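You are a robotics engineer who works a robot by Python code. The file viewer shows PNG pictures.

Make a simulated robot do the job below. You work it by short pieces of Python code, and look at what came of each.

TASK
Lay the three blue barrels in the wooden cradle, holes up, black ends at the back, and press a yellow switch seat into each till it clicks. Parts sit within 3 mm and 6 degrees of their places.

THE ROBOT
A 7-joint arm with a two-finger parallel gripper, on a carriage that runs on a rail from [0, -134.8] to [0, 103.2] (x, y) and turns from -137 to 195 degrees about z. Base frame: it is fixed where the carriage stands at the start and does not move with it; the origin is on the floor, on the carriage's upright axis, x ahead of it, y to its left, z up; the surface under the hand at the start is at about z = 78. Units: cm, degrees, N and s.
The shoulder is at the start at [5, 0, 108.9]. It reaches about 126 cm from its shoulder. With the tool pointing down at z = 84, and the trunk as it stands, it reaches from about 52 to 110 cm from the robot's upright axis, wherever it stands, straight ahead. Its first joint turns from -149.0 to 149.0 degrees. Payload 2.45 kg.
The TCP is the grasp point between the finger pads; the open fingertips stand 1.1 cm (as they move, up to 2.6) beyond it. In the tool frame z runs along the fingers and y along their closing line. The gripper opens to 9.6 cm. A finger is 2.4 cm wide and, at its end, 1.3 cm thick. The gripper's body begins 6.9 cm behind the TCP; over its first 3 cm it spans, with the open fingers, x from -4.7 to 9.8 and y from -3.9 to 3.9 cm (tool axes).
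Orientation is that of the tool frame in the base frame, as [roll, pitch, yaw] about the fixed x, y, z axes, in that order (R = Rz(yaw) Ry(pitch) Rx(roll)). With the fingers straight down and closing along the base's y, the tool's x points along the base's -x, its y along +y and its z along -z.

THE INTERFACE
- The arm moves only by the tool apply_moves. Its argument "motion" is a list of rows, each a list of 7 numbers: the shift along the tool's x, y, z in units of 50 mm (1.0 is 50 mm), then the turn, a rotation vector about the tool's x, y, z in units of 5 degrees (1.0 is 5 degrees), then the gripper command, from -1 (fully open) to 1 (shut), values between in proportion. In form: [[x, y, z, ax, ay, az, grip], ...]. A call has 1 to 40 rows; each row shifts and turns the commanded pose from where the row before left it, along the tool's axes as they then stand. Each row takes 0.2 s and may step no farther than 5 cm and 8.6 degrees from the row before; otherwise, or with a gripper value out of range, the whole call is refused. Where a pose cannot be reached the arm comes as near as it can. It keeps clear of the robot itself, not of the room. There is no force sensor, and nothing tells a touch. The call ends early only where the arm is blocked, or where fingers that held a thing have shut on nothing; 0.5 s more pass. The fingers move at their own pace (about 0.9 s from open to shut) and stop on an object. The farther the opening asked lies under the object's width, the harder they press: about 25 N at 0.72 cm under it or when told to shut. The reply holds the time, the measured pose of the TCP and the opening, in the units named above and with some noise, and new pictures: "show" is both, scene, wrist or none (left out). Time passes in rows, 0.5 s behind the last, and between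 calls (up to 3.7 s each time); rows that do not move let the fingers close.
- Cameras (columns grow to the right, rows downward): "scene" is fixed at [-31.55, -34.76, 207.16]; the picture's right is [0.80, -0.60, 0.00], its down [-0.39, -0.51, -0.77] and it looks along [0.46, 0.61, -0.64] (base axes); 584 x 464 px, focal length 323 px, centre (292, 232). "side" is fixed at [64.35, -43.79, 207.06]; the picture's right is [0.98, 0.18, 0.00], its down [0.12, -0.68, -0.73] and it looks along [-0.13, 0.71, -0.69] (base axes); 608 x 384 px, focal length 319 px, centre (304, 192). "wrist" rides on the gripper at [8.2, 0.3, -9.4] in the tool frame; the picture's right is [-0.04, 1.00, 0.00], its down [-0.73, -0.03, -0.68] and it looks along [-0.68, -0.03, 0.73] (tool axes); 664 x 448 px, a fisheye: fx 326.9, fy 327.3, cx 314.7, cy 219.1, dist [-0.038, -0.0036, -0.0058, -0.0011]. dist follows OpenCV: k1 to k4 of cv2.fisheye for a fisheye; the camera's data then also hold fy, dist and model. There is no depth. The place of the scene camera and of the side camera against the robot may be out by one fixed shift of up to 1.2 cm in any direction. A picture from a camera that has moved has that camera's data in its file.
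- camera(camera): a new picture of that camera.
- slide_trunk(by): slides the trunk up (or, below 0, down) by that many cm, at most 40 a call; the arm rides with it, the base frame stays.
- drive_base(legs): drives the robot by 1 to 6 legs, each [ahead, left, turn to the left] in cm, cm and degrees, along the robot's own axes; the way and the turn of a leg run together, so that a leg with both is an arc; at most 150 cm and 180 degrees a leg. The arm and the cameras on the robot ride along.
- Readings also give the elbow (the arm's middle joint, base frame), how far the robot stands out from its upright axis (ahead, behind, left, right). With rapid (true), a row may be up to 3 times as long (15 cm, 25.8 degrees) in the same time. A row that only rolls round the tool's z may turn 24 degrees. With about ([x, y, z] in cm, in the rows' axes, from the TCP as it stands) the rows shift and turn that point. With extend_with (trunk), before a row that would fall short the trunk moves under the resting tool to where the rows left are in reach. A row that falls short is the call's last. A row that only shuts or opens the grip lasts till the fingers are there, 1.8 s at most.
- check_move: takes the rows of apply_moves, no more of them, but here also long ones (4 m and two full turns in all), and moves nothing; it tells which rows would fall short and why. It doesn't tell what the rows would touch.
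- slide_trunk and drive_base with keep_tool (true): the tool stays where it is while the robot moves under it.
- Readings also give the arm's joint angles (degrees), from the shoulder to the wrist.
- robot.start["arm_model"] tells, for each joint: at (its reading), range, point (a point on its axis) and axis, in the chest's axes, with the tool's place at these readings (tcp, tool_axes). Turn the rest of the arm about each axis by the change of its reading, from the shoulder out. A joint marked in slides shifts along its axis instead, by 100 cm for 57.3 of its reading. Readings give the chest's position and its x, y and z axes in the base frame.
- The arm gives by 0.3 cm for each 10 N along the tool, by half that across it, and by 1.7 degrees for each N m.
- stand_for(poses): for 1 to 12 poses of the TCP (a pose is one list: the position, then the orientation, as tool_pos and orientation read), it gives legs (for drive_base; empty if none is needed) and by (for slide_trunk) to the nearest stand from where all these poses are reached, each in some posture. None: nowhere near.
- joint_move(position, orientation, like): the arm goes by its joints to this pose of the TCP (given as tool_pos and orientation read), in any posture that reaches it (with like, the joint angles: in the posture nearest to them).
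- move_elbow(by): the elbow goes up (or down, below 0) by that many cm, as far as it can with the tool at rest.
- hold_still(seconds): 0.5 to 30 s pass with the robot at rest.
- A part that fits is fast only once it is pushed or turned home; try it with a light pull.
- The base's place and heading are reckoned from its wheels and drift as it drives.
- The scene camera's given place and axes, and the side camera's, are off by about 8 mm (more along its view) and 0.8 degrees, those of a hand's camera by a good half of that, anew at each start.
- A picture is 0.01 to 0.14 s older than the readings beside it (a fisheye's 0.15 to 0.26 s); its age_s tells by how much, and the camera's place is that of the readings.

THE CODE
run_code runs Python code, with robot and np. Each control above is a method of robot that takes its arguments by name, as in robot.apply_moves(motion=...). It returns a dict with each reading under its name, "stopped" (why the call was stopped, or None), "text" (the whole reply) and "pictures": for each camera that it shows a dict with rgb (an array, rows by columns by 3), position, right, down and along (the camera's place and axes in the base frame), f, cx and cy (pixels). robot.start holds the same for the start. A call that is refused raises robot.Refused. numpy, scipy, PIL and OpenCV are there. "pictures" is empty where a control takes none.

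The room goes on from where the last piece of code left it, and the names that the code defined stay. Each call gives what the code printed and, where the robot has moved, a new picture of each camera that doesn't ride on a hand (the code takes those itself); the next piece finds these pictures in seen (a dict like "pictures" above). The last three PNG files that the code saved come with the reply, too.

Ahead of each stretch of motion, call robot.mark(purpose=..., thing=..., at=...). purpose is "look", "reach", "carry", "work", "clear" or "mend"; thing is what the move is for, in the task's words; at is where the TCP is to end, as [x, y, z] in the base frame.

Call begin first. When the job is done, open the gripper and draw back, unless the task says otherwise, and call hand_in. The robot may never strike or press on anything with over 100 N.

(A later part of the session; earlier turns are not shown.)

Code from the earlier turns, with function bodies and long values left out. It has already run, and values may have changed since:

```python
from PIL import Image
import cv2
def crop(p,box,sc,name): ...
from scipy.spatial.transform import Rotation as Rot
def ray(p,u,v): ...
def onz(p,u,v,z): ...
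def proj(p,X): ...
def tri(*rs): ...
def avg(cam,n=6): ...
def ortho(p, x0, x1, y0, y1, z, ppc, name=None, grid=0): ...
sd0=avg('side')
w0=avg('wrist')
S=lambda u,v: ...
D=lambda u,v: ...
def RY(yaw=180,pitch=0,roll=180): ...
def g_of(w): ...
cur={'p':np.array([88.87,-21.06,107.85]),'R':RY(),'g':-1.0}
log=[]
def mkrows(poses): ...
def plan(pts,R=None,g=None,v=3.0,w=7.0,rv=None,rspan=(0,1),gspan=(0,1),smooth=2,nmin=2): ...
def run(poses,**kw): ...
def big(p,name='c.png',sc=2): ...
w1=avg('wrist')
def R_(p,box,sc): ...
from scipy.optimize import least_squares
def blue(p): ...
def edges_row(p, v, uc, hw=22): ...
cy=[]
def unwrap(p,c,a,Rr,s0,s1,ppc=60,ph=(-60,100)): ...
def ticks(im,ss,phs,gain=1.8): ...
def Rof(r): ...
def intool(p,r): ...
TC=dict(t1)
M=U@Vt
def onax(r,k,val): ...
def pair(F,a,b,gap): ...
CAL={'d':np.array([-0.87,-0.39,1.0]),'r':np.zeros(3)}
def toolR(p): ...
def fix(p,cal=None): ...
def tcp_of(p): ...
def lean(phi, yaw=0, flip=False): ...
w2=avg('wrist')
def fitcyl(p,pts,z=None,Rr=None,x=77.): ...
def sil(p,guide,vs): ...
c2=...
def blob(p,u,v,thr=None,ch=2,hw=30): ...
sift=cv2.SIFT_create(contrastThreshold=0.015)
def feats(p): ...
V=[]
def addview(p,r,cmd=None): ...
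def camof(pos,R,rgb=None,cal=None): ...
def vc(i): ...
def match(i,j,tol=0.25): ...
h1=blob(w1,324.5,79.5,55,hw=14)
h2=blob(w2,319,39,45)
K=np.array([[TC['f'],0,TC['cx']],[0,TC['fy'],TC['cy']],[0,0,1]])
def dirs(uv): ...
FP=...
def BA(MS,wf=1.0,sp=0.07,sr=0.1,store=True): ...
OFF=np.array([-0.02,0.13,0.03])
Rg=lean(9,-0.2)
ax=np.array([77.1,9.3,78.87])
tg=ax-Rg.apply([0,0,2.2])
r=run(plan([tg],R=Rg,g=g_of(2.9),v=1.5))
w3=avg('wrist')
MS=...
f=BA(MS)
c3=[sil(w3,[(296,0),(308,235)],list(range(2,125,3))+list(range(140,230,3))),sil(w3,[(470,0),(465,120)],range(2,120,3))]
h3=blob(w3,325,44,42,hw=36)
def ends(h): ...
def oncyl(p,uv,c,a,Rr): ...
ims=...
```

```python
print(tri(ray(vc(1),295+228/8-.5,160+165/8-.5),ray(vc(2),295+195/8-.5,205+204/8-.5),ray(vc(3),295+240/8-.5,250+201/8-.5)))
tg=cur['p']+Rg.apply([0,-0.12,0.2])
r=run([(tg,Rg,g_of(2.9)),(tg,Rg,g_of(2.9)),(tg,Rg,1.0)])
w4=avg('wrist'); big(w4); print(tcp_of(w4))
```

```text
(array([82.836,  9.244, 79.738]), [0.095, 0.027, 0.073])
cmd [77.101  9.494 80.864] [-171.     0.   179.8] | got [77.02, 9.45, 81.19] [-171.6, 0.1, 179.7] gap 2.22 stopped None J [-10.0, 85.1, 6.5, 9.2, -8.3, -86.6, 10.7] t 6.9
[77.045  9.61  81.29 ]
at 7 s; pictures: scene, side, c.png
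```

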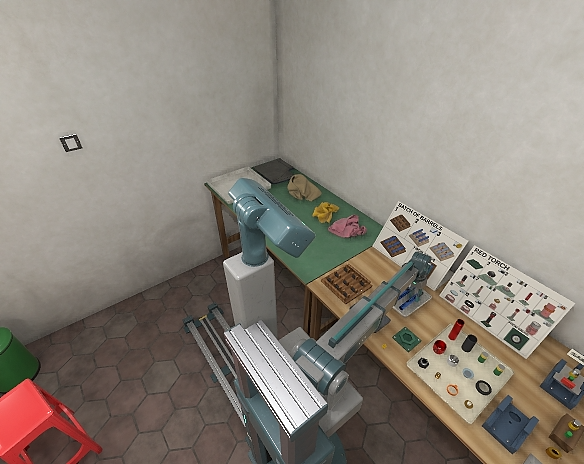

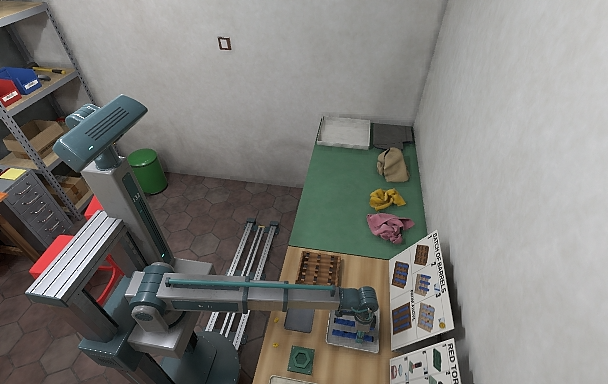

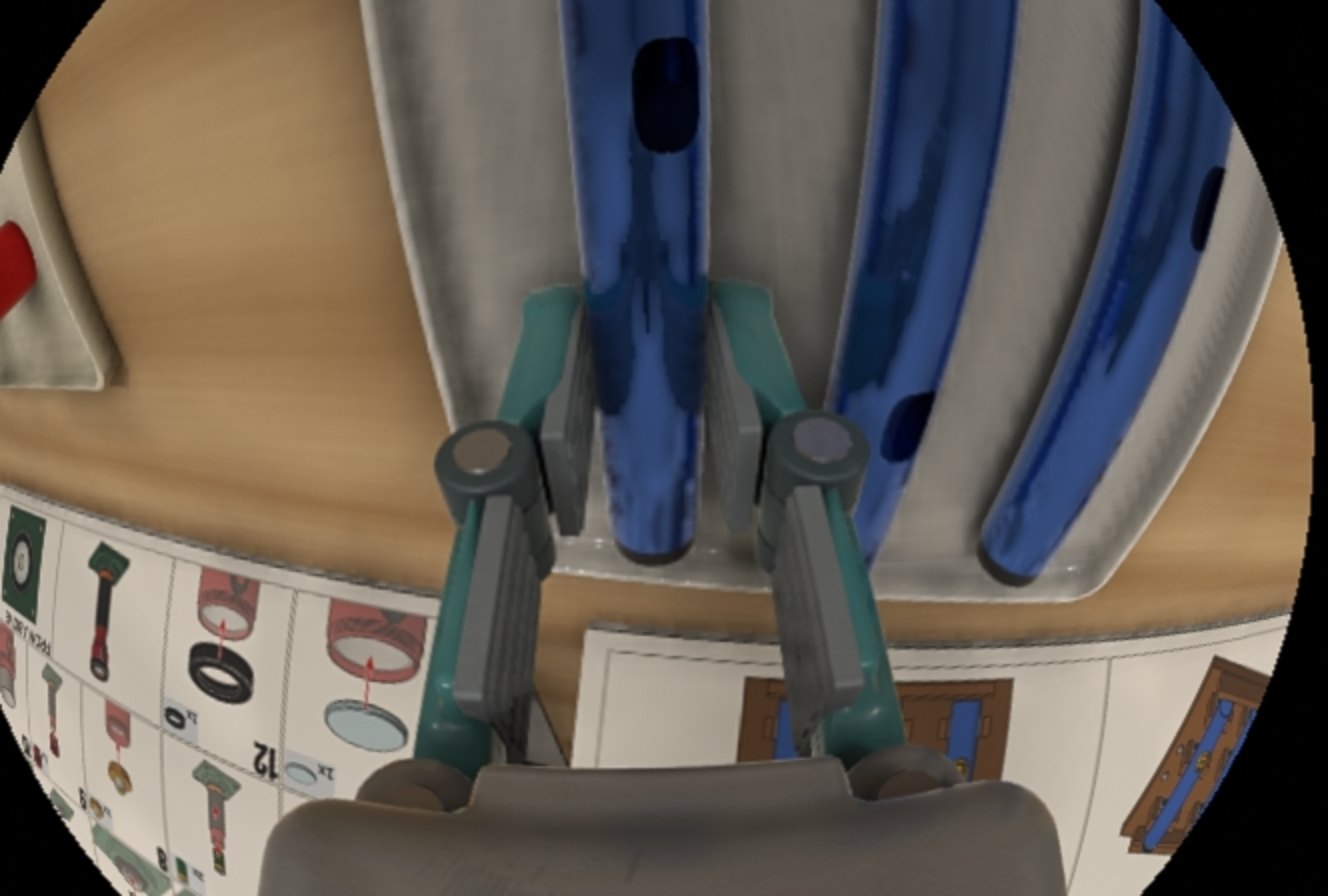

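```python
Rp=lean(-22.5,0)
robot.mark(purpose='carry',thing='blue barrel',at=[59.2,36.2,82.6])
ps=plan([cur['p']+[0,0.8,8],(57.5,31.8,92.5)],R=Rp,v=3.2,rspan=(0.2,1))
r=run(ps)
w5=avg('wrist'); big(w5); print(tcp_of(w5))
```

```text
cmd [57.5 31.8 92.5] [157.5   0.  180. ] | got [57.46, 31.85, 92.53] [157.4, 0.1, 180.0] gap 2.22 stopped None J [-24.1, 93.6, 2.1, 4.5, 20.6, -84.3, 23.7] t 10.4
[57.412 31.87  92.477]
at 10 s; pictures: scene, side, c.png
```

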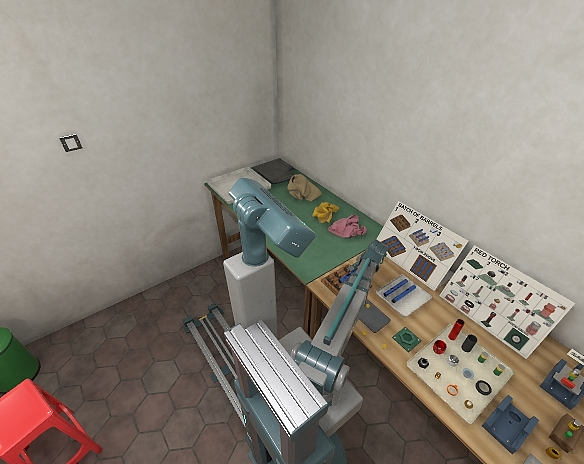

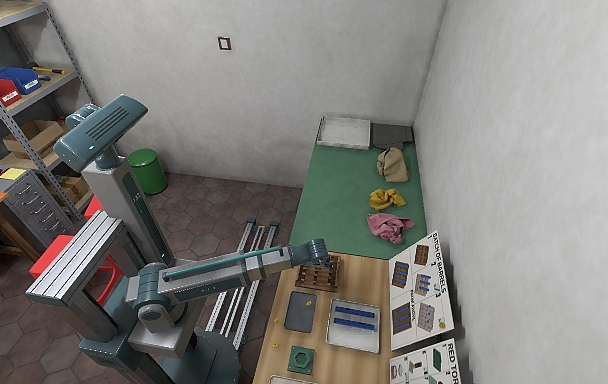

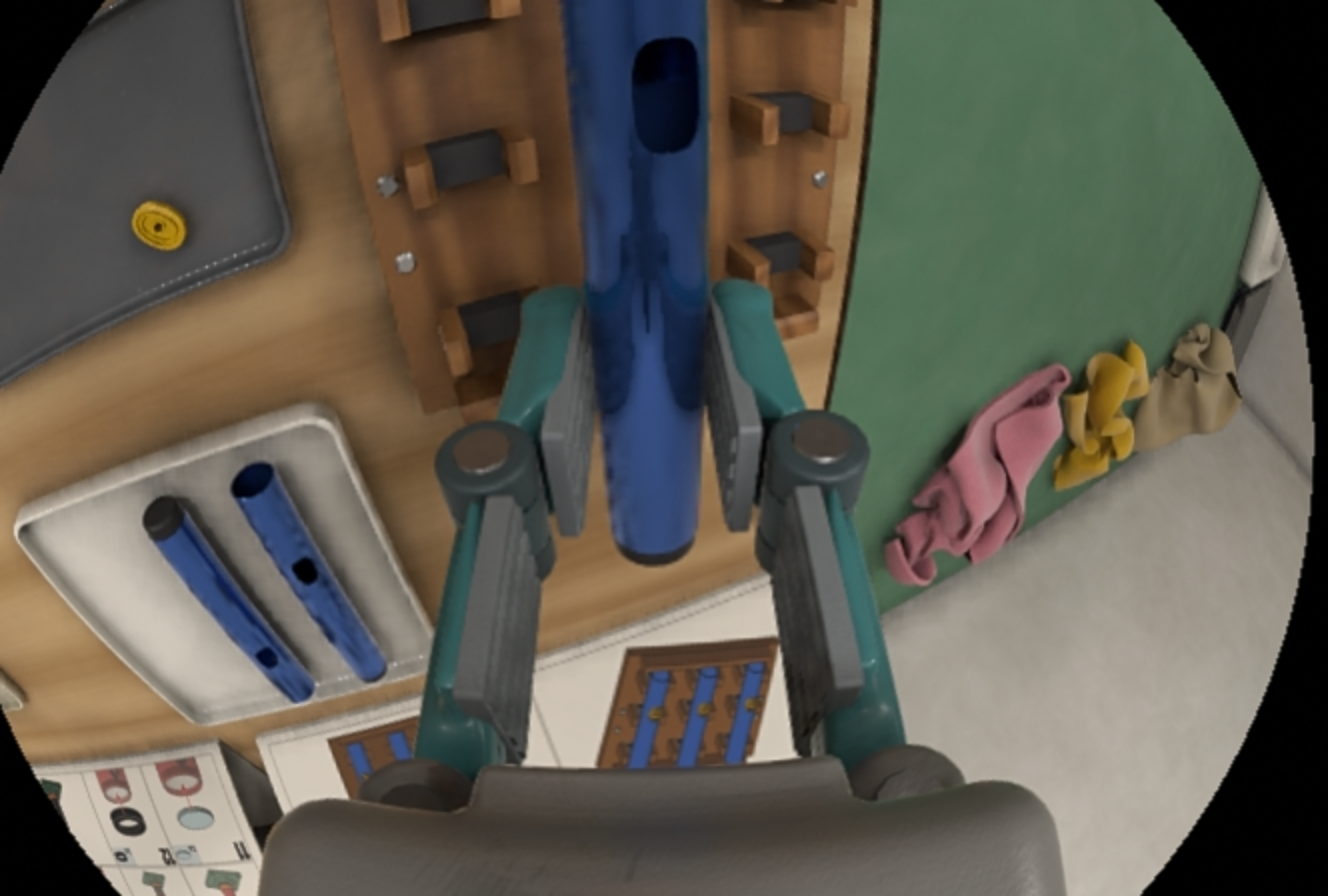

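```python
i5=addview(w5,r)
crop(w5,(170,0,290,215),5,'a.png'); crop(w5,(345,0,445,180),6,'b.png'); crop(w5,(55,88,105,138),16,'c.png')
```

```text
at 10 s; pictures: a.png, b.png, c.png
```

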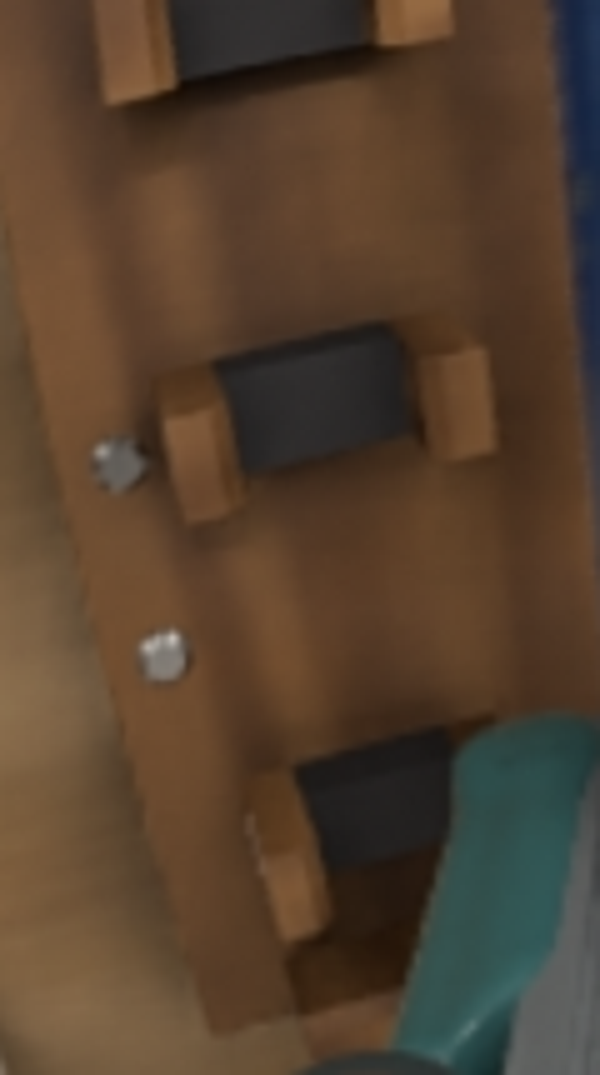

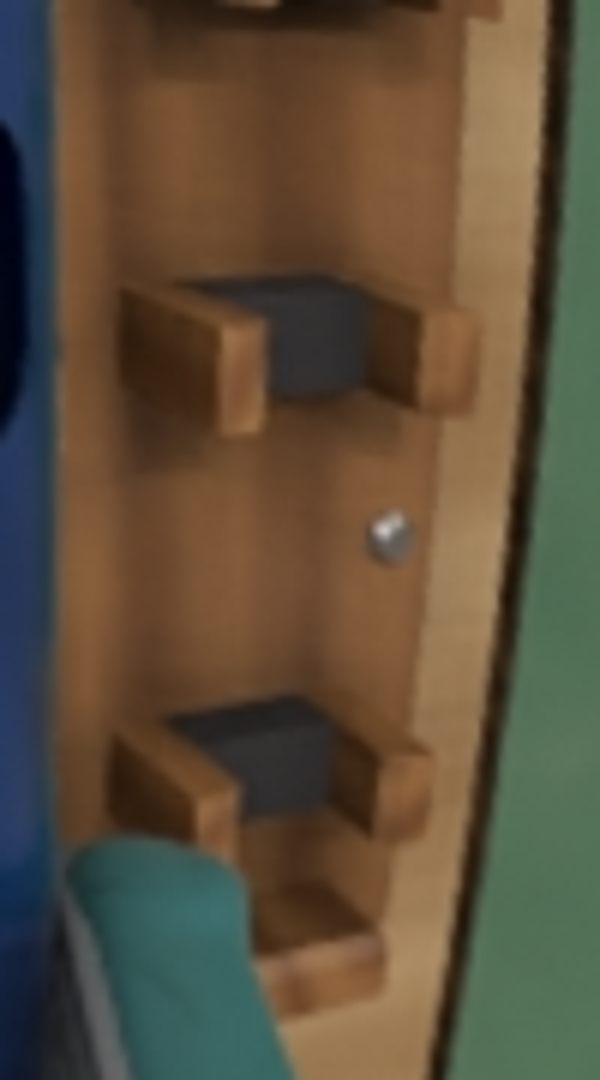

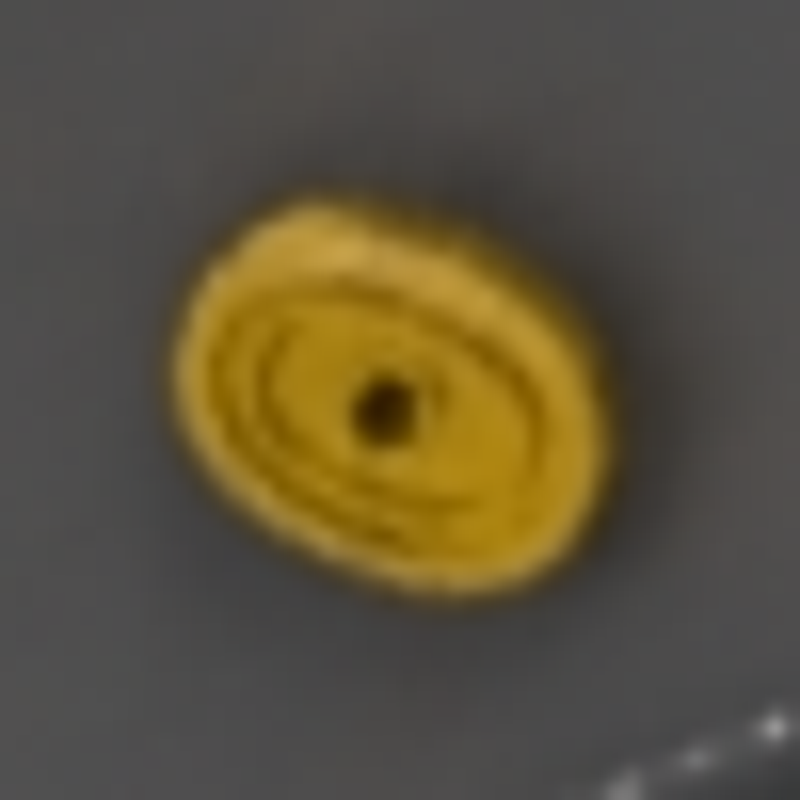

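```python
def px(box,sc): return lambda u,v:np.array([box[0]+u/sc-.5,box[1]+v/sc-.5])
P1=px((490,0),9);Pa=px((170,0),5);Pb=px((345,0),6);H=px((0,0),2)
man=[(1,4,P1(145,345),Pa(218,1035)),(1,4,P1(397,168),Pa(287,940)),(1,4,P1(405,48),Pa(262,868)),(1,4,P1(292,12),Pa(247,783)),(1,4,P1(1055,395),Pb(197,800)),(1,4,H(607,436),H(257,736)),(1,4,H(552,436),H(218,741)),(2,4,H(581,544),H(257,736)),(3,4,H(583.4,616.6),H(257,736))]
for i in range(4):
    m=[q for q in match(i,4,0.15) if tri(ray(vc(i),*q[2]),ray(vc(4),*q[3]))[0][0]>88]; print(len(m)); MS+=m
MS+=man; f=BA(MS)
for m in man: print(tri(ray(vc(m[0]),*m[2]),ray(vc(m[1]),*m[3])))
# model: s=slot(-1,0,1), k=rest(0,1,2), e=front/back, side, kind
names=['x','y','yaw','pitch','x0','x1','hw','yo','yi','zp','zpad','ztop','xw','zw','yw','xe','ye']
def cpt(t,s_,k,e,sd,kind):
    c=dict(zip(names,t))
    if kind=='wall': L=[c['xw'],sd*c['yw'],c['zw']]
    elif kind=='wallb': L=[c['xw'],sd*c['yw'],c['zp']]
    elif kind=='wallo': L=[c['xe'],sd*c['yw'],c['zw']]
    elif kind=='plate': L=[c['xe'],sd*c['ye'],c['zp']]
    else:
        y,z={'ot':(c['yo'],c['ztop']),'ob':(c['yo'],c['zp']),'pt':(c['yi'],c['zpad']),'pb':(c['yi'],c['zp'])}[kind]
        L=[[c['x0'],c['x1'],0][k]+e*c['hw'],s_*c['pitch']+sd*y,z]
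    return Rot.from_euler('z',c['yaw'],degrees=True).apply(L)+[c['x'],c['y'],0]
OB=[(4,Pa(107,105),(-1,0,1,-1,'ot')),(4,Pa(453,38),(-1,0,1,1,'ot')),(4,Pa(163,420),(-1,1,-1,-1,'ot')),(4,Pa(187,525),(-1,1,1,-1,'ot')),(4,Pa(487,345),(-1,1,-1,1,'ot')),(4,Pa(499,452),(-1,1,1,1,'ot')),
(4,Pa(213,360),(-1,1,-1,-1,'pb')),(4,Pa(388,320),(-1,1,-1,1,'pb')),(4,Pa(410,432),(-1,1,1,1,'pt')),(4,Pa(243,475),(-1,1,1,-1,'pt')),(4,Pa(287,940),(-1,2,1,-1,'ot')),(4,Pa(262,868),(-1,2,-1,-1,'ot')),(4,Pa(247,783),(-1,2,-1,-1,'ob')),(4,Pa(293,766),(-1,2,-1,-1,'pb')),(4,Pa(445,725),(-1,2,-1,1,'pb')),(4,Pa(218,1035),(0,0,0,-1,'plate')),
(4,Pb(120,287),(1,1,-1,-1,'ob')),(4,Pb(221,322),(1,1,-1,-1,'ot')),(4,Pb(219,436),(1,1,1,-1,'ot')),(4,Pb(483,312),(1,1,-1,1,'ot')),(4,Pb(473,413),(1,1,1,1,'ot')),(4,Pb(366,388),(1,1,1,1,'pt')),(4,Pb(370,290),(1,1,-1,1,'pt')),(4,Pb(110,730),(1,2,-1,-1,'ob')),(4,Pb(197,800),(1,2,-1,-1,'ot')),(4,Pb(432,752),(1,2,-1,1,'ot')),(4,Pb(305,695),(1,2,-1,1,'pb')),(4,Pb(330,800),(1,2,1,1,'pt')),(4,Pb(382,937),(0,0,0,1,'wall')),(4,Pb(383,990),(0,0,0,1,'wallo')),(4,Pb(325,880),(0,0,0,1,'wallb')),
(1,P1(145,345),(0,0,0,-1,'plate')),(1,P1(397,168),(-1,2,1,-1,'ot')),(1,P1(405,48),(-1,2,-1,-1,'ot')),(1,P1(288,135),(-1,2,1,-1,'ob')),(1,P1(657,262),(-1,2,1,1,'ot')),(1,P1(530,210),(-1,2,1,1,'pt')),(1,P1(772,318),(0,2,1,-1,'ot')),(1,P1(968,405),(0,2,1,1,'ot')),(1,P1(1050,455),(1,2,1,-1,'ot')),(1,P1(342,410),(0,0,0,-1,'wallo')),(1,P1(347,315),(0,0,0,-1,'wall')),(1,P1(265,285),(0,0,0,-1,'wallb'))]
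def fitcr(OB):
    cs={i:vc(i) for i in set(o[0] for o in OB)}
    fr=least_squares(lambda t:np.concatenate([proj(cs[i],cpt(t,*d))[0]-uv for i,uv,d in OB]),[62.5,37,0,6.1,-12,-6.5,.7,2,1.2,79,79.6,81.1,2.6,80.8,8,3.7,9.8],loss='soft_l1')
    print({k:round(float(v),2) for k,v in zip(names,fr.x)},np.std(fr.fun)); return fr
fr=fitcr(OB); print(fr.fun.reshape(-1,2).round(1).T)
def inhand(w,Rr=1.055,hole=(333,48)):
    tc=camof(np.zeros(3),RY(),w['rgb']); pts=sil(w,[(303,0),(315,245)],list(range(2,132,3))+list(range(212,240,3))); rs=[ray(tc,u,v) for u,v,_ in pts]
    def res(t):
        c=np.array([0,t[0],t[1]]);a=np.array([1,t[2],t[3]])
        return [((O-c)@np.cross(a,d))/np.linalg.norm(np.cross(a,d))-q[2]*Rr for (O,d),q in zip(rs,pts)]
    ft=least_squares(res,[0,-2.2,0,0],loss='soft_l1',f_scale=.01); t=ft.x; c=np.array([0,t[0],t[1]]);a=np.array([1,t[2],t[3]])
    print('axis',c,'yaw,pitch',np.degrees(t[2:]),np.std(ft.fun))
    im,ss,phs=unwrap(tc,c,a,Rr,-7,-3.5,160,(-80,80)); im2,ss2,_=unwrap(tc,c,a,Rr,3.5,7,160,(-80,80))
    Image.fromarray(np.hstack([ticks(im,ss,phs),ticks(im2,ss2,phs)])).save('a.png')
    return tc,c,a
tc,c,a=inhand(w4); s_,ph=oncyl(tc,blob(w4,333,48,40,hw=38),c,a,1.055); print(s_.min(),s_.max(),ph.min(),ph.max())
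tc,c,a=inhand(w5)
```

```text
25
40
25
18
cal [-0.885 -0.134  0.962  0.762  0.287  0.812  1.134  2.609] sd [0.044 0.039 0.045 0.134 0.155 0.116 0.018 0.05 ] med px 0.17679387507696637 finger 0.45884827421640295
(array([66.549, 27.478, 78.455]), [0.004, 0.004])
(array([63.454, 29.   , 80.912]), [0.014, 0.014])
(array([62.047, 28.903, 81.08 ]), [0.006, 0.006])
(array([62.03 , 29.017, 78.632]), [0.01, 0.01])
(array([62.564, 41.646, 80.209]), [0.116, 0.116])
(array([89.951,  6.376, 77.492]), [0.038, 0.038])
(array([89.712,  2.863, 77.474]), [0.149, 0.149])
(array([90.279,  6.177, 77.3  ]), [0.029, 0.029])
(array([90.198,  6.23 , 77.412]), [0.082, 0.082])
{'x': 62.77, 'y': 37.08, 'yaw': -0.03, 'pitch': 6.08, 'x0': -11.98, 'x1': -6.49, 'hw': 0.71, 'yo': 2.01, 'yi': 1.2, 'zp': 78.53, 'zpad': 79.46, 'ztop': 80.89, 'xw': 2.67, 'zw': 80.21, 'yw': 8.03, 'xe': 3.74, 'ye': 9.61} 0.48368143654178153
[[ 0.3 -0.2  0.4 -0.1 -0.3 -0.2 -0.  -0.4  0.5 -1.  -0.   0.7 -0.6  0.5  0.4 -0.2 -0.2 -0.4 -0.5 -0.1  0.3 -0.7 -0.6  0.6  0.6  1.6 -0.4  0.1  0.9
  -0.6  0.2  0.4 -0.3 -0.4 -1.  -0.1  0.6  0.1  0.1  0.6 -0.4  0.2  0.5]
 [ 0.2 -0.2 -0.1 -0.1  0.1 -0.6  0.2  0.2  0.2 -0.   0.2 -1.7 -0.4  0.1  0.2  0.1 -0.3  0.5 -0.2  0.2  0.2 -0.1 -0.2 -0.1  0.   0.2  0.   1.  -0.6
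   0.3  0.3 -0.3 -0.  -0.  -1.1  0.3  0.4 -0.4  0.5  0.1 -0.1  0.6 -0.1]]
axis [ 0.    -0.017 -2.21 ] yaw,pitch [-0.556 -3.234] 0.01526012647590103
-6.231827645156075 -4.409164587299894 -2.5768077777882756 61.054182540836216
axis [ 0.     0.021 -1.649] yaw,pitch [-0.48  -0.776] 0.008348074844300201
at 10 s; pictures: a.png
```

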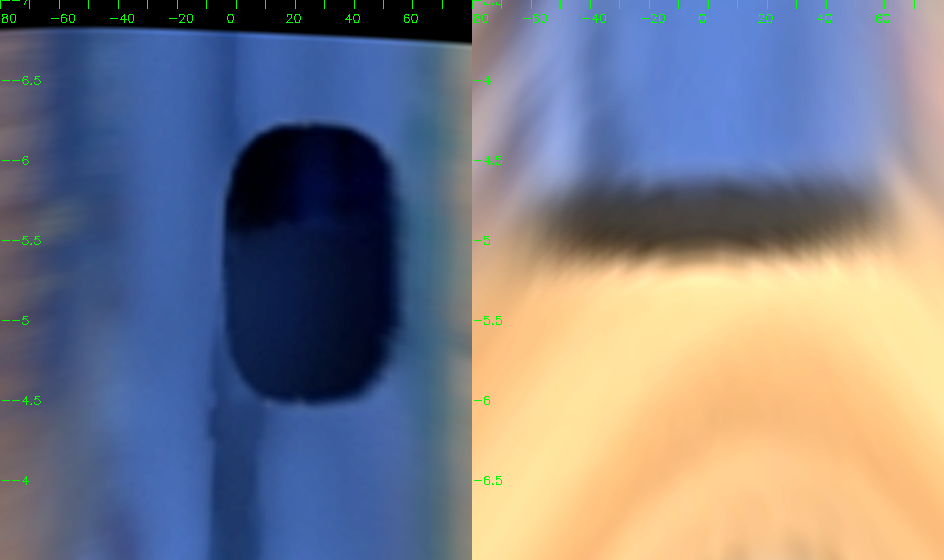

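```python
tc,c,a=inhand(w5,1.1); s_,ph=oncyl(tc,blob(w4,333,48,40,hw=38),c,a,1.1); print(s_.min(),s_.max(),ph.min(),ph.max())
def silpts(p,c,a,Rr,ss):
    a=np.array(a)/np.linalg.norm(a); o=p['position']-c; o=o-(o@a)*a; D=np.linalg.norm(o); e1=o/D; e2=np.cross(a,e1); k=Rr/D
    return np.vstack([c+np.outer(ss,a)+Rr*(k*e1+sg*np.sqrt(1-k*k)*e2) for sg in(-1,1)])
def over(p,X,box,sc,col=(0,255,0),gain=1,uv=None):
    im=np.array(Image.fromarray(np.clip(p['rgb']*float(gain),0,255).astype(np.uint8)).crop(box).resize((int((box[2]-box[0])*sc),int((box[3]-box[1])*sc)),Image.BICUBIC))
    if X is not None:
        for u,v in proj(p,X): cv2.circle(im,(int(round((u+.5-box[0])*sc-.5)),int(round((v+.5-box[1])*sc-.5))),1,col,-1)
    return im
X=silpts(tc,c,a,1.1,np.arange(-7,5.6,.4))
t4=dict(tc);t4['rgb']=w4['rgb']
Image.fromarray(np.hstack([over(q,X,(270,0,370,150),7,gain=1.5) for q in(t4,tc)])).save('b.png')
Image.fromarray(np.hstack([over(q,X,(280,190,370,295),7,gain=1.2) for q in(t4,tc)])).save('c.png')
```

```text
axis [ 0.     0.016 -2.076] yaw,pitch [-0.48  -0.773] 0.008706561707032627
-6.170430188939239 -4.365912664072433 -3.8831909548627896 54.21485203457204
at 10 s; pictures: a.png, b.png, c.png
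```

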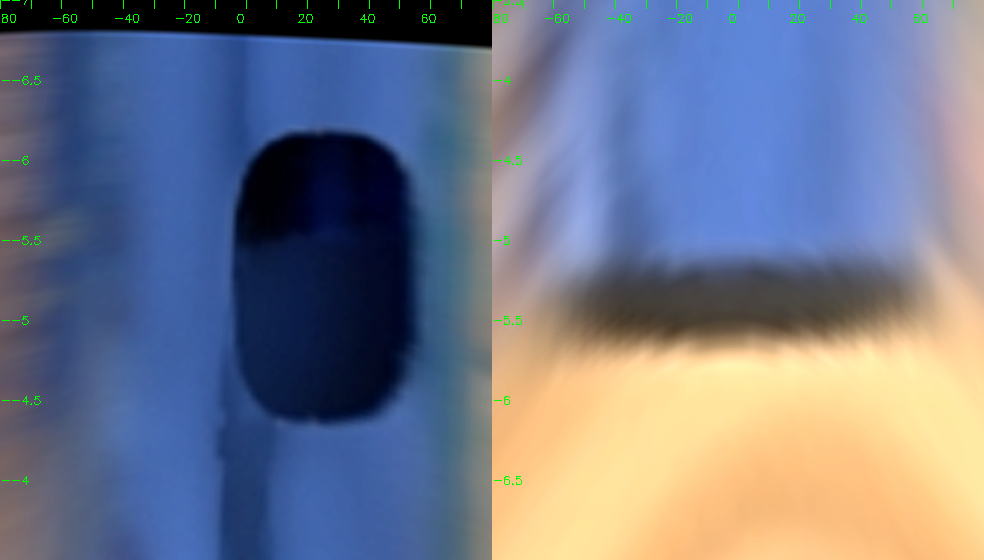

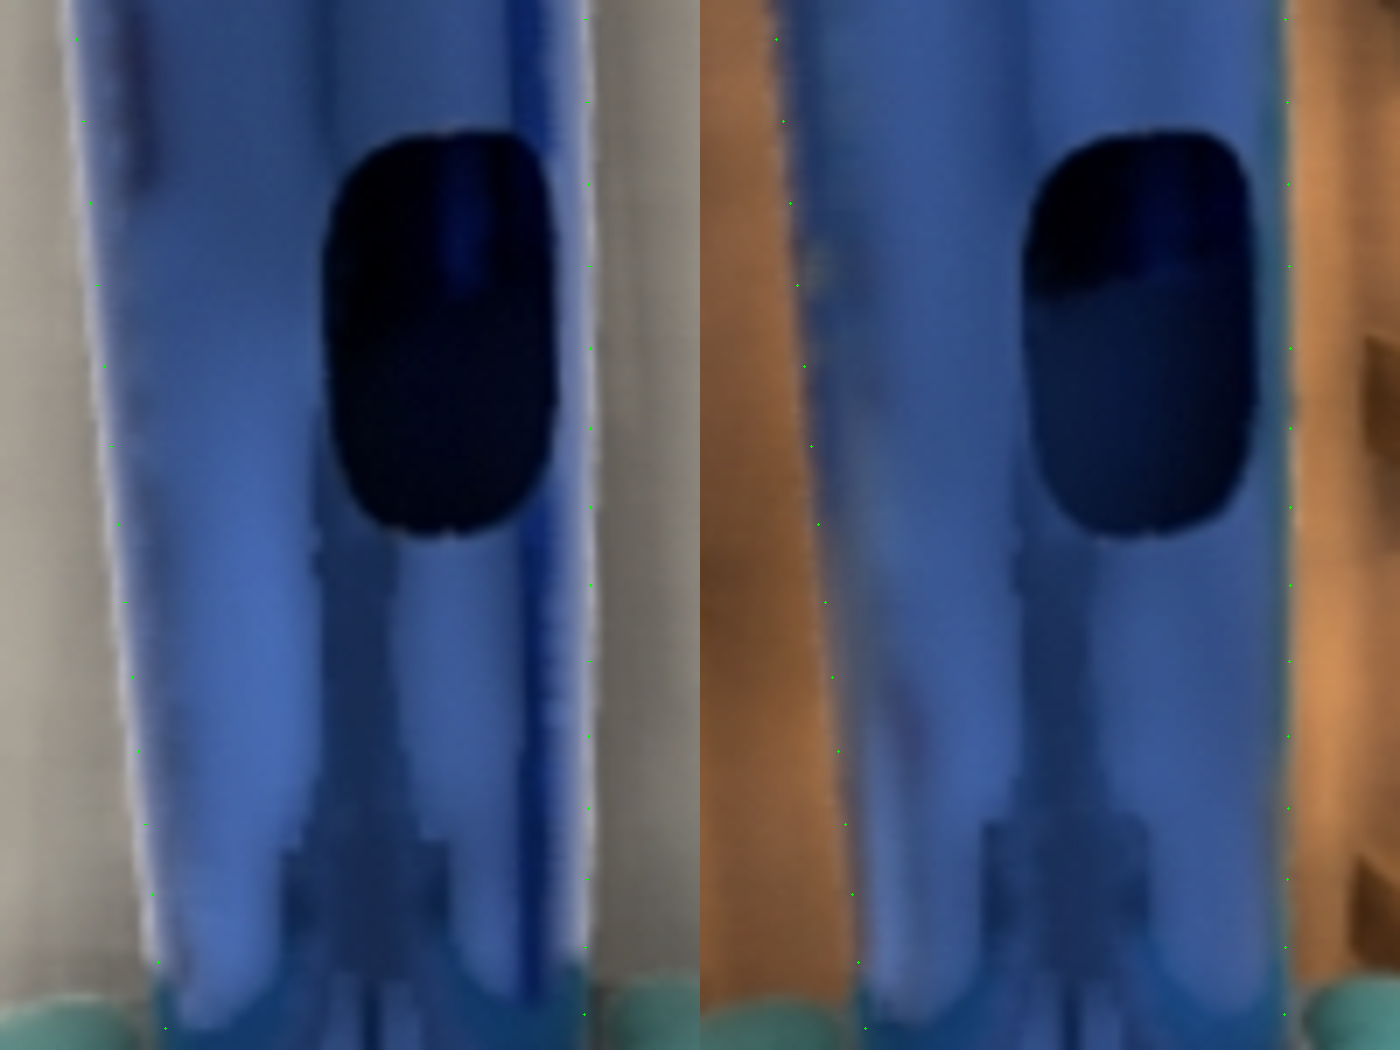

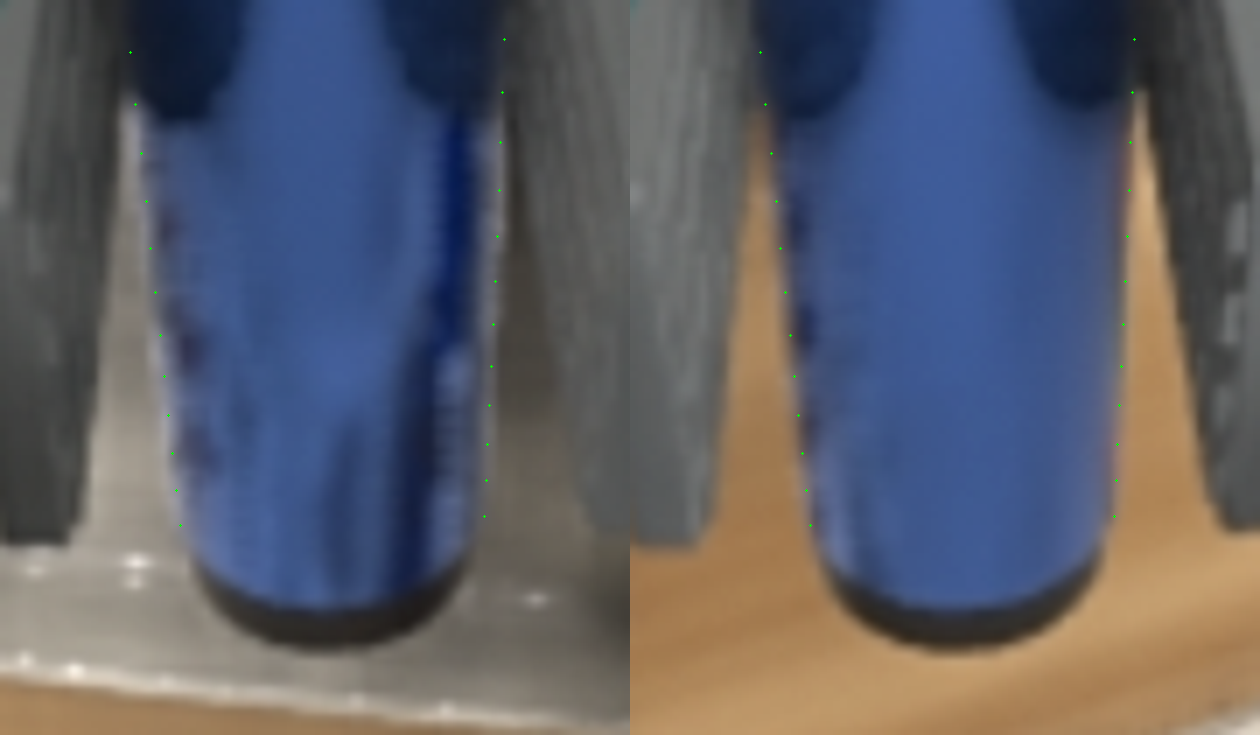

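```python
Xs=np.array([tri(ray(vc(m[0]),*m[2]),ray(vc(m[1]),*m[3]))[0] for m in MS if (m[0],m[1]) in((1,2),(1,3),(1,4),(2,4),(3,4))])
Xs=Xs[(Xs[:,0]>90)&(Xs[:,1]>7)&(Xs[:,0]<106)]
pl=least_squares(lambda t:Xs[:,2]-(t[0]+t[1]*(Xs[:,0]-90)+t[2]*(Xs[:,1]-15)),[77.5,1,0],loss='cauchy',f_scale=.1).x; print(len(Xs),pl)
def cardim(p,ppc=60):
    e=np.array([1,0,pl[1]]);e/=np.linalg.norm(e); l=np.array([0,1,pl[2]])
    A_,B_=np.meshgrid(np.arange(14,0.5,-1/ppc),np.arange(8.5,-4,-1/ppc),indexing='ij')
    X=np.array([90,15,pl[0]])+A_[...,None]*e+B_[...,None]*l; uv=proj(p,X.reshape(-1,3)).astype(np.float32)
    return cv2.remap(p['rgb'],uv[:,0].reshape(A_.shape),uv[:,1].reshape(A_.shape),cv2.INTER_CUBIC)
Image.fromarray(np.hstack([cardim(vc(i),80)[:,500:] for i in(1,2,3)])).save('a.png')
for z in(78.7,78.9,79.1):
    p=vc(1);A=R_(p,(270,0),5)
    print(z,'A front',onax(A(168,114),2,z)[0],onax(A(297,109),2,z)[0],'top',onax(A(233,119),2,z+1.1)[0],'back',onax(A(267,903),2,z+1.1)[0],'hole',onax(A(274,400),2,z+.95)[0],'B black',onax(A(553,127),2,z+1.1)[0],onax(A(553,165),2,z+1.1)[0])
print(tri(ray(vc(1),295+228/8-.5,160+165/8-.5),ray(vc(2),295+195/8-.5,205+204/8-.5),ray(vc(3),295+240/8-.5,250+201/8-.5)))
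for k in(0,1): print(tri(*[ray(vc(i),*ends(h)[k]) for i,h in((1,h1),(2,h2),(3,h3))]))
ortho(sd0,45,85,8,48,80.3,28,'b.png',2);
```

```text
66 [77.998  1.701 -0.015]
78.7 A front 66.49919984212622 66.5151896181708 top 66.50587073354458 back 82.69565192029515 hole 71.77558394886299 B black 66.67225191830549 67.36826702692743
78.9 A front 66.47252056906972 66.48839923160585 top 66.4780830682568 back 82.55089019135282 hole 71.7100766399338 B black 66.6432621192104 67.33424839423161
79.1 A front 66.44584129601321 66.4616088450409 top 66.450295402969 back 82.4061284624105 hole 71.64456933100462 B black 66.61427232011533 67.3002297615358
(array([82.835,  9.25 , 79.669]), [0.097, 0.028, 0.073])
(array([70.852,  9.828, 79.767]), [0.012, 0.012, 0.006])
(array([72.685,  9.717, 79.719]), [0.03, 0.01, 0.021])
at 10 s; pictures: a.png, b.png
```

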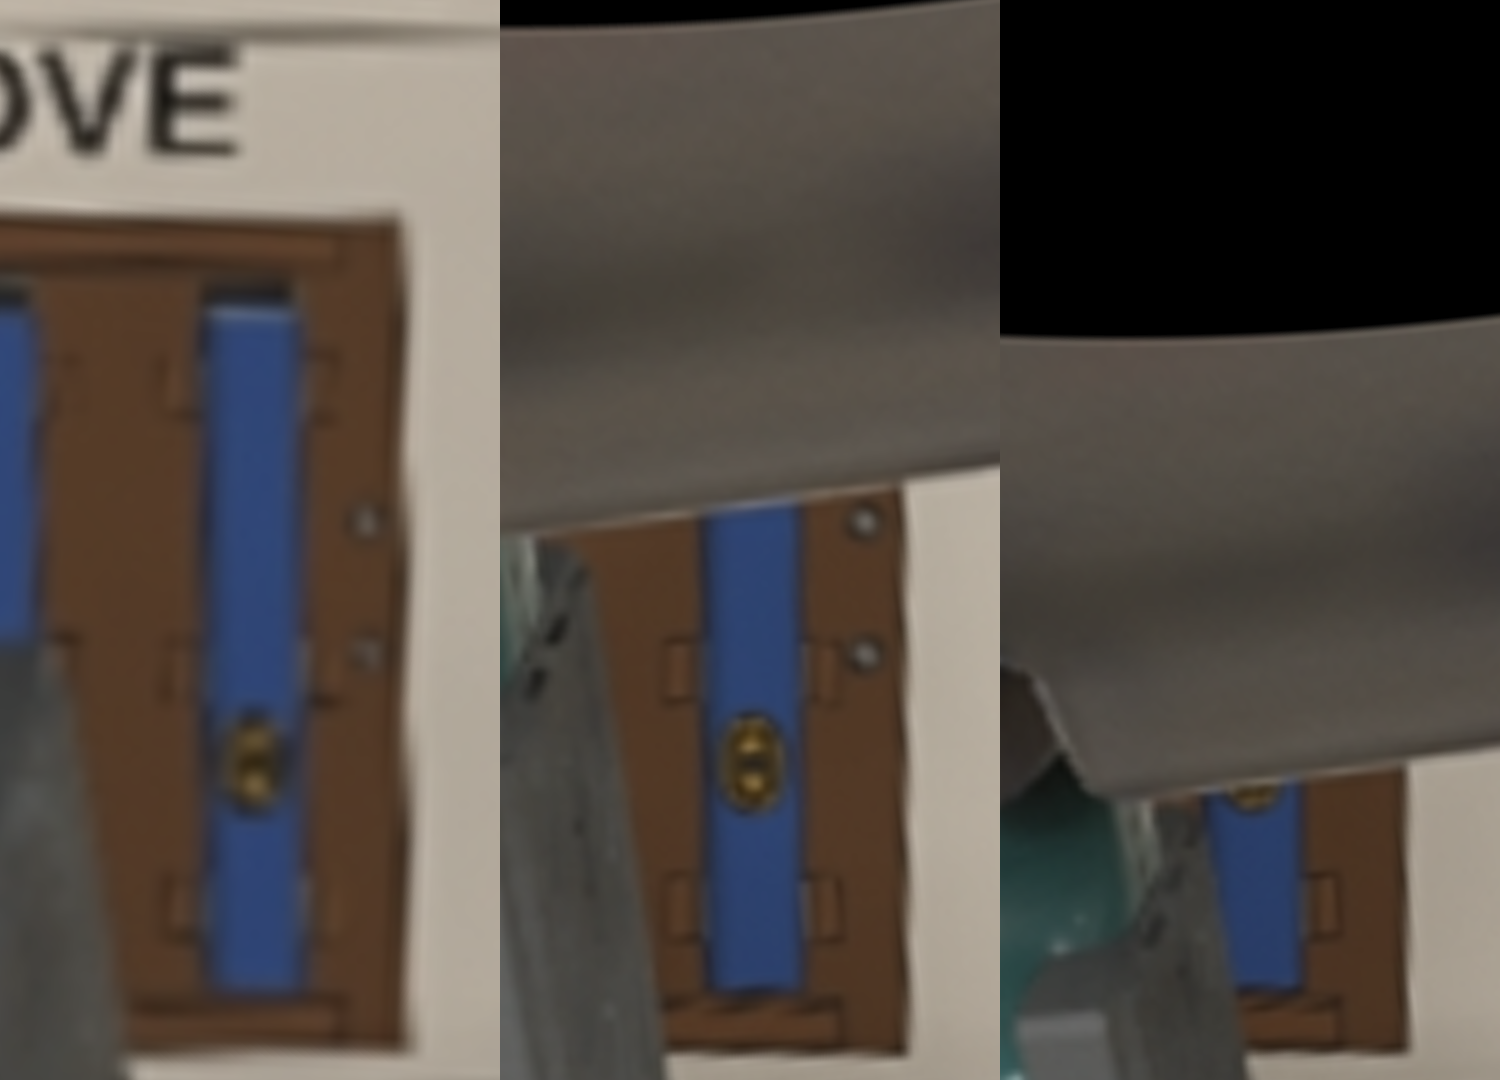

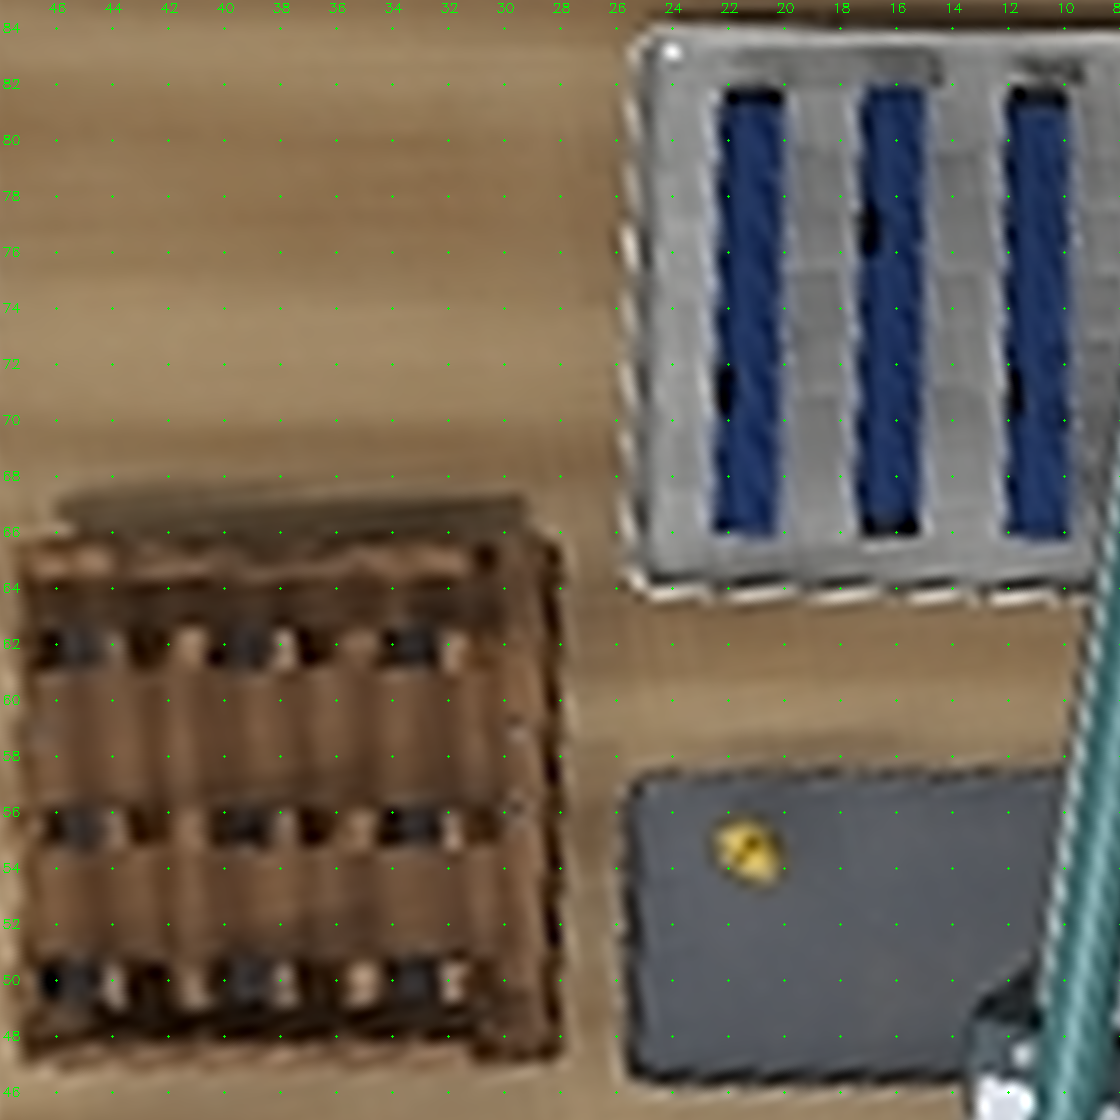

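```python
f=BA(MS,0.01,store=False); print(f.x[8:].reshape(-1,6))
f=BA(MS,1); print(f.x[8:].reshape(-1,6))
for v in V: print(v['p']-v['cmd'],v['pb']-v['cmd'],v['Rb'].as_euler('xyz',degrees=True))
for z in(-2.1,-2.3,-2.5):
    Rr=1.1*1.027*(8.47-z)/(8.47+2.076); cc=np.array([0,0.016,z]); aa=[1,-.008,0.0]
    s_,ph=oncyl(tc,blob(w4,333,48,40,hw=38),cc,aa,Rr); print(z,Rr,s_.min(),s_.max(),ph.min(),ph.max(),onax(ray(tc,280+327/7-.5,190+652/7-.5),2,z+Rr))
```

```text
cal [ 0.042 -0.461  0.503  0.694  0.144  0.594  1.29   3.412] sd [0.928 0.248 0.236 0.145 0.178 0.15  1.883 4.291] med px 0.17559916540872464 finger 5.852132073908202
[[ 0.056 -0.016 -0.001  0.025 -0.059 -0.012]
 [ 0.039 -0.009 -0.028 -0.114  0.051 -0.075]
 [-0.229 -0.059  0.018  0.267 -0.066 -0.041]
 [ 0.094  0.073  0.009 -0.003  0.049 -0.03 ]
 [ 0.04   0.012  0.002 -0.202 -0.033  0.133]]
cal [-0.885 -0.134  0.962  0.762  0.287  0.812  1.134  2.609] sd [0.044 0.039 0.045 0.134 0.155 0.116 0.018 0.05 ] med px 0.1767909658102323 finger 0.45884880990572413
[[ 0.019 -0.058 -0.009  0.016 -0.03  -0.022]
 [ 0.06  -0.01  -0.003 -0.087  0.023 -0.052]
 [-0.216 -0.02   0.031  0.254 -0.068 -0.012]
 [ 0.098  0.114  0.015 -0.027  0.042 -0.001]
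 [ 0.04  -0.026 -0.034 -0.214  0.01   0.095]]
[ 0.053 -0.053 -0.038] [ 0.072 -0.11  -0.047] [ 179.92     0.046 -179.988]
[-0.041  0.027  0.007] [0.018 0.017 0.004] [-179.757    0.16  -179.993]
[-0.006  0.013  0.043] [-0.223 -0.006  0.074] [-171.103   -0.11  -179.629]
[-0.179  0.009  0.309] [-0.08   0.123  0.324] [-170.935   -0.18   179.843]
[-0.064  0.06   0.003] [-0.024  0.034 -0.031] [ 157.606    0.09  -179.873]
-2.1 1.1322709084012894 -6.146386261709979 -4.336622680488519 -3.7097089279932445 52.49520985140709 [ 5.537 -0.081 -0.968]
-2.3 1.1536951450787025 -6.124335200161472 -4.280549349256789 -3.814891137197663 52.303949103706934 [ 5.781 -0.087 -1.146]
-2.5 1.1751193817561159 -6.102283600684821 -4.224474383927999 -3.916253853619195 52.120582780867956 [ 6.024 -0.092 -1.325]
at 10 s; pictures: none, as the robot has not moved
```

```python
import inspect
Z0=0.6
def BA(MS,wf=1.0,sp=0.07,sr=0.1,store=True):
    n=len(V); I=np.array([m[0] for m in MS]);J=np.array([m[1] for m in MS]); D1=dirs([m[2] for m in MS]);D2=dirs([m[3] for m in MS])
    def un(x):
        cal={'d':x[:3],'r':np.radians(x[3:6])}; P=[V[i]['p']+x[8+6*i:11+6*i] for i in range(n)]; Rs=[Rot.from_rotvec(np.radians(x[11+6*i:14+6*i]))*V[i]['R'] for i in range(n)]
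        return cal,P,Rs
    def res(x):
        cal,P,Rs=un(x); cs=[camof(P[i],Rs[i],None,cal) for i in range(n)]
        O=np.array([c['position'] for c in cs]); W=np.array([[c['right'],c['down'],c['along']] for c in cs])
        a=np.einsum('ni,nij->nj',D1,W[I]);b=np.einsum('ni,nij->nj',D2,W[J]);t=O[J]-O[I]
        e=np.sum(np.cross(a,b)*t,1)/np.sqrt(np.sum(np.cross(t,a)**2,1)+np.sum(np.cross(t,b)**2,1))*327/0.35
        e=np.sign(e)*np.sqrt(2*np.log1p(e**2/2))
        tc=camof(np.zeros(3),Rot.identity(),None,cal)
        fe=(proj(tc,[[sx*x[6],y,x[7] if k else Z0] for _,sx,y,k in FP])-np.array([q[0] for q in FP])).ravel()*wf
        pr=x[8:].reshape(n,6)/[sp,sp,sp,sr,sr,sr]
        return np.r_[e,fe,pr.ravel(),x[3:6]/0.5,x[:3]/1.0]
    f=least_squares(res,np.r_[CAL['d'],np.degrees(CAL['r']),1.12,2.1,np.zeros(6*n)])
    sd=np.sqrt(np.diag(np.linalg.pinv(f.jac.T@f.jac)))
    print('cal',f.x[:8],'sd',sd[:8],'med px',np.median(abs(f.fun[:len(MS)]))*.35,'finger',np.std(f.fun[len(MS):len(MS)+16])/wf)
    if store:
        cal,P,Rs=un(f.x); CAL.update(cal)
        for i in range(n): V[i]['pb'],V[i]['Rb']=P[i],Rs[i]
    return f
f=BA(MS); fr=fitcr(OB); C=dict(zip(names,fr.x))
Rp=lean(-24.3,0.3); ZT=1.87; RB=1.16
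axp=np.array([C['x']-8.62+5.19,C['y'],C['zpad']+RB]); tgp=axp-Rp.apply([0,0,ZT]); print(axp,tgp)
robot.mark(purpose='carry',thing='blue barrel',at=list(map(float,tgp)))
r=run(plan([tgp+[0,0,2.3]],R=Rp,v=2.5))
w6=avg('wrist'); big(w6); i6=addview(w6,r); print(V[-1]['p']-V[-1]['cmd'])
```

```text
cal [-0.881 -0.176  0.483  0.65   0.22   0.669  1.133  2.109] sd [0.044 0.039 0.045 0.134 0.155 0.116 0.018 0.05 ] med px 0.1776164875893235 finger 0.4697819067145113
{'x': 62.71, 'y': 36.93, 'yaw': 0.1, 'pitch': 6.04, 'x0': -11.9, 'x1': -6.45, 'hw': 0.71, 'yo': 1.99, 'yi': 1.19, 'zp': 79.17, 'zpad': 80.1, 'ztop': 81.51, 'xw': 2.66, 'zw': 80.86, 'yw': 7.99, 'xe': 3.71, 'ye': 9.54} 0.46539201905230926
[59.276 36.932 81.263] [59.28  36.162 82.967]
cmd [59.28  36.162 85.267] [ 155.7    0.  -179.7] | got [59.19, 36.11, 85.32] [155.7, -0.2, -180.0] gap 2.22 stopped None J [-26.6, 86.4, 3.0, 5.5, 22.3, -76.2, 23.1] t 11.9
[-0.02   0.012  0.041]
at 12 s; pictures: scene, side, c.png
```

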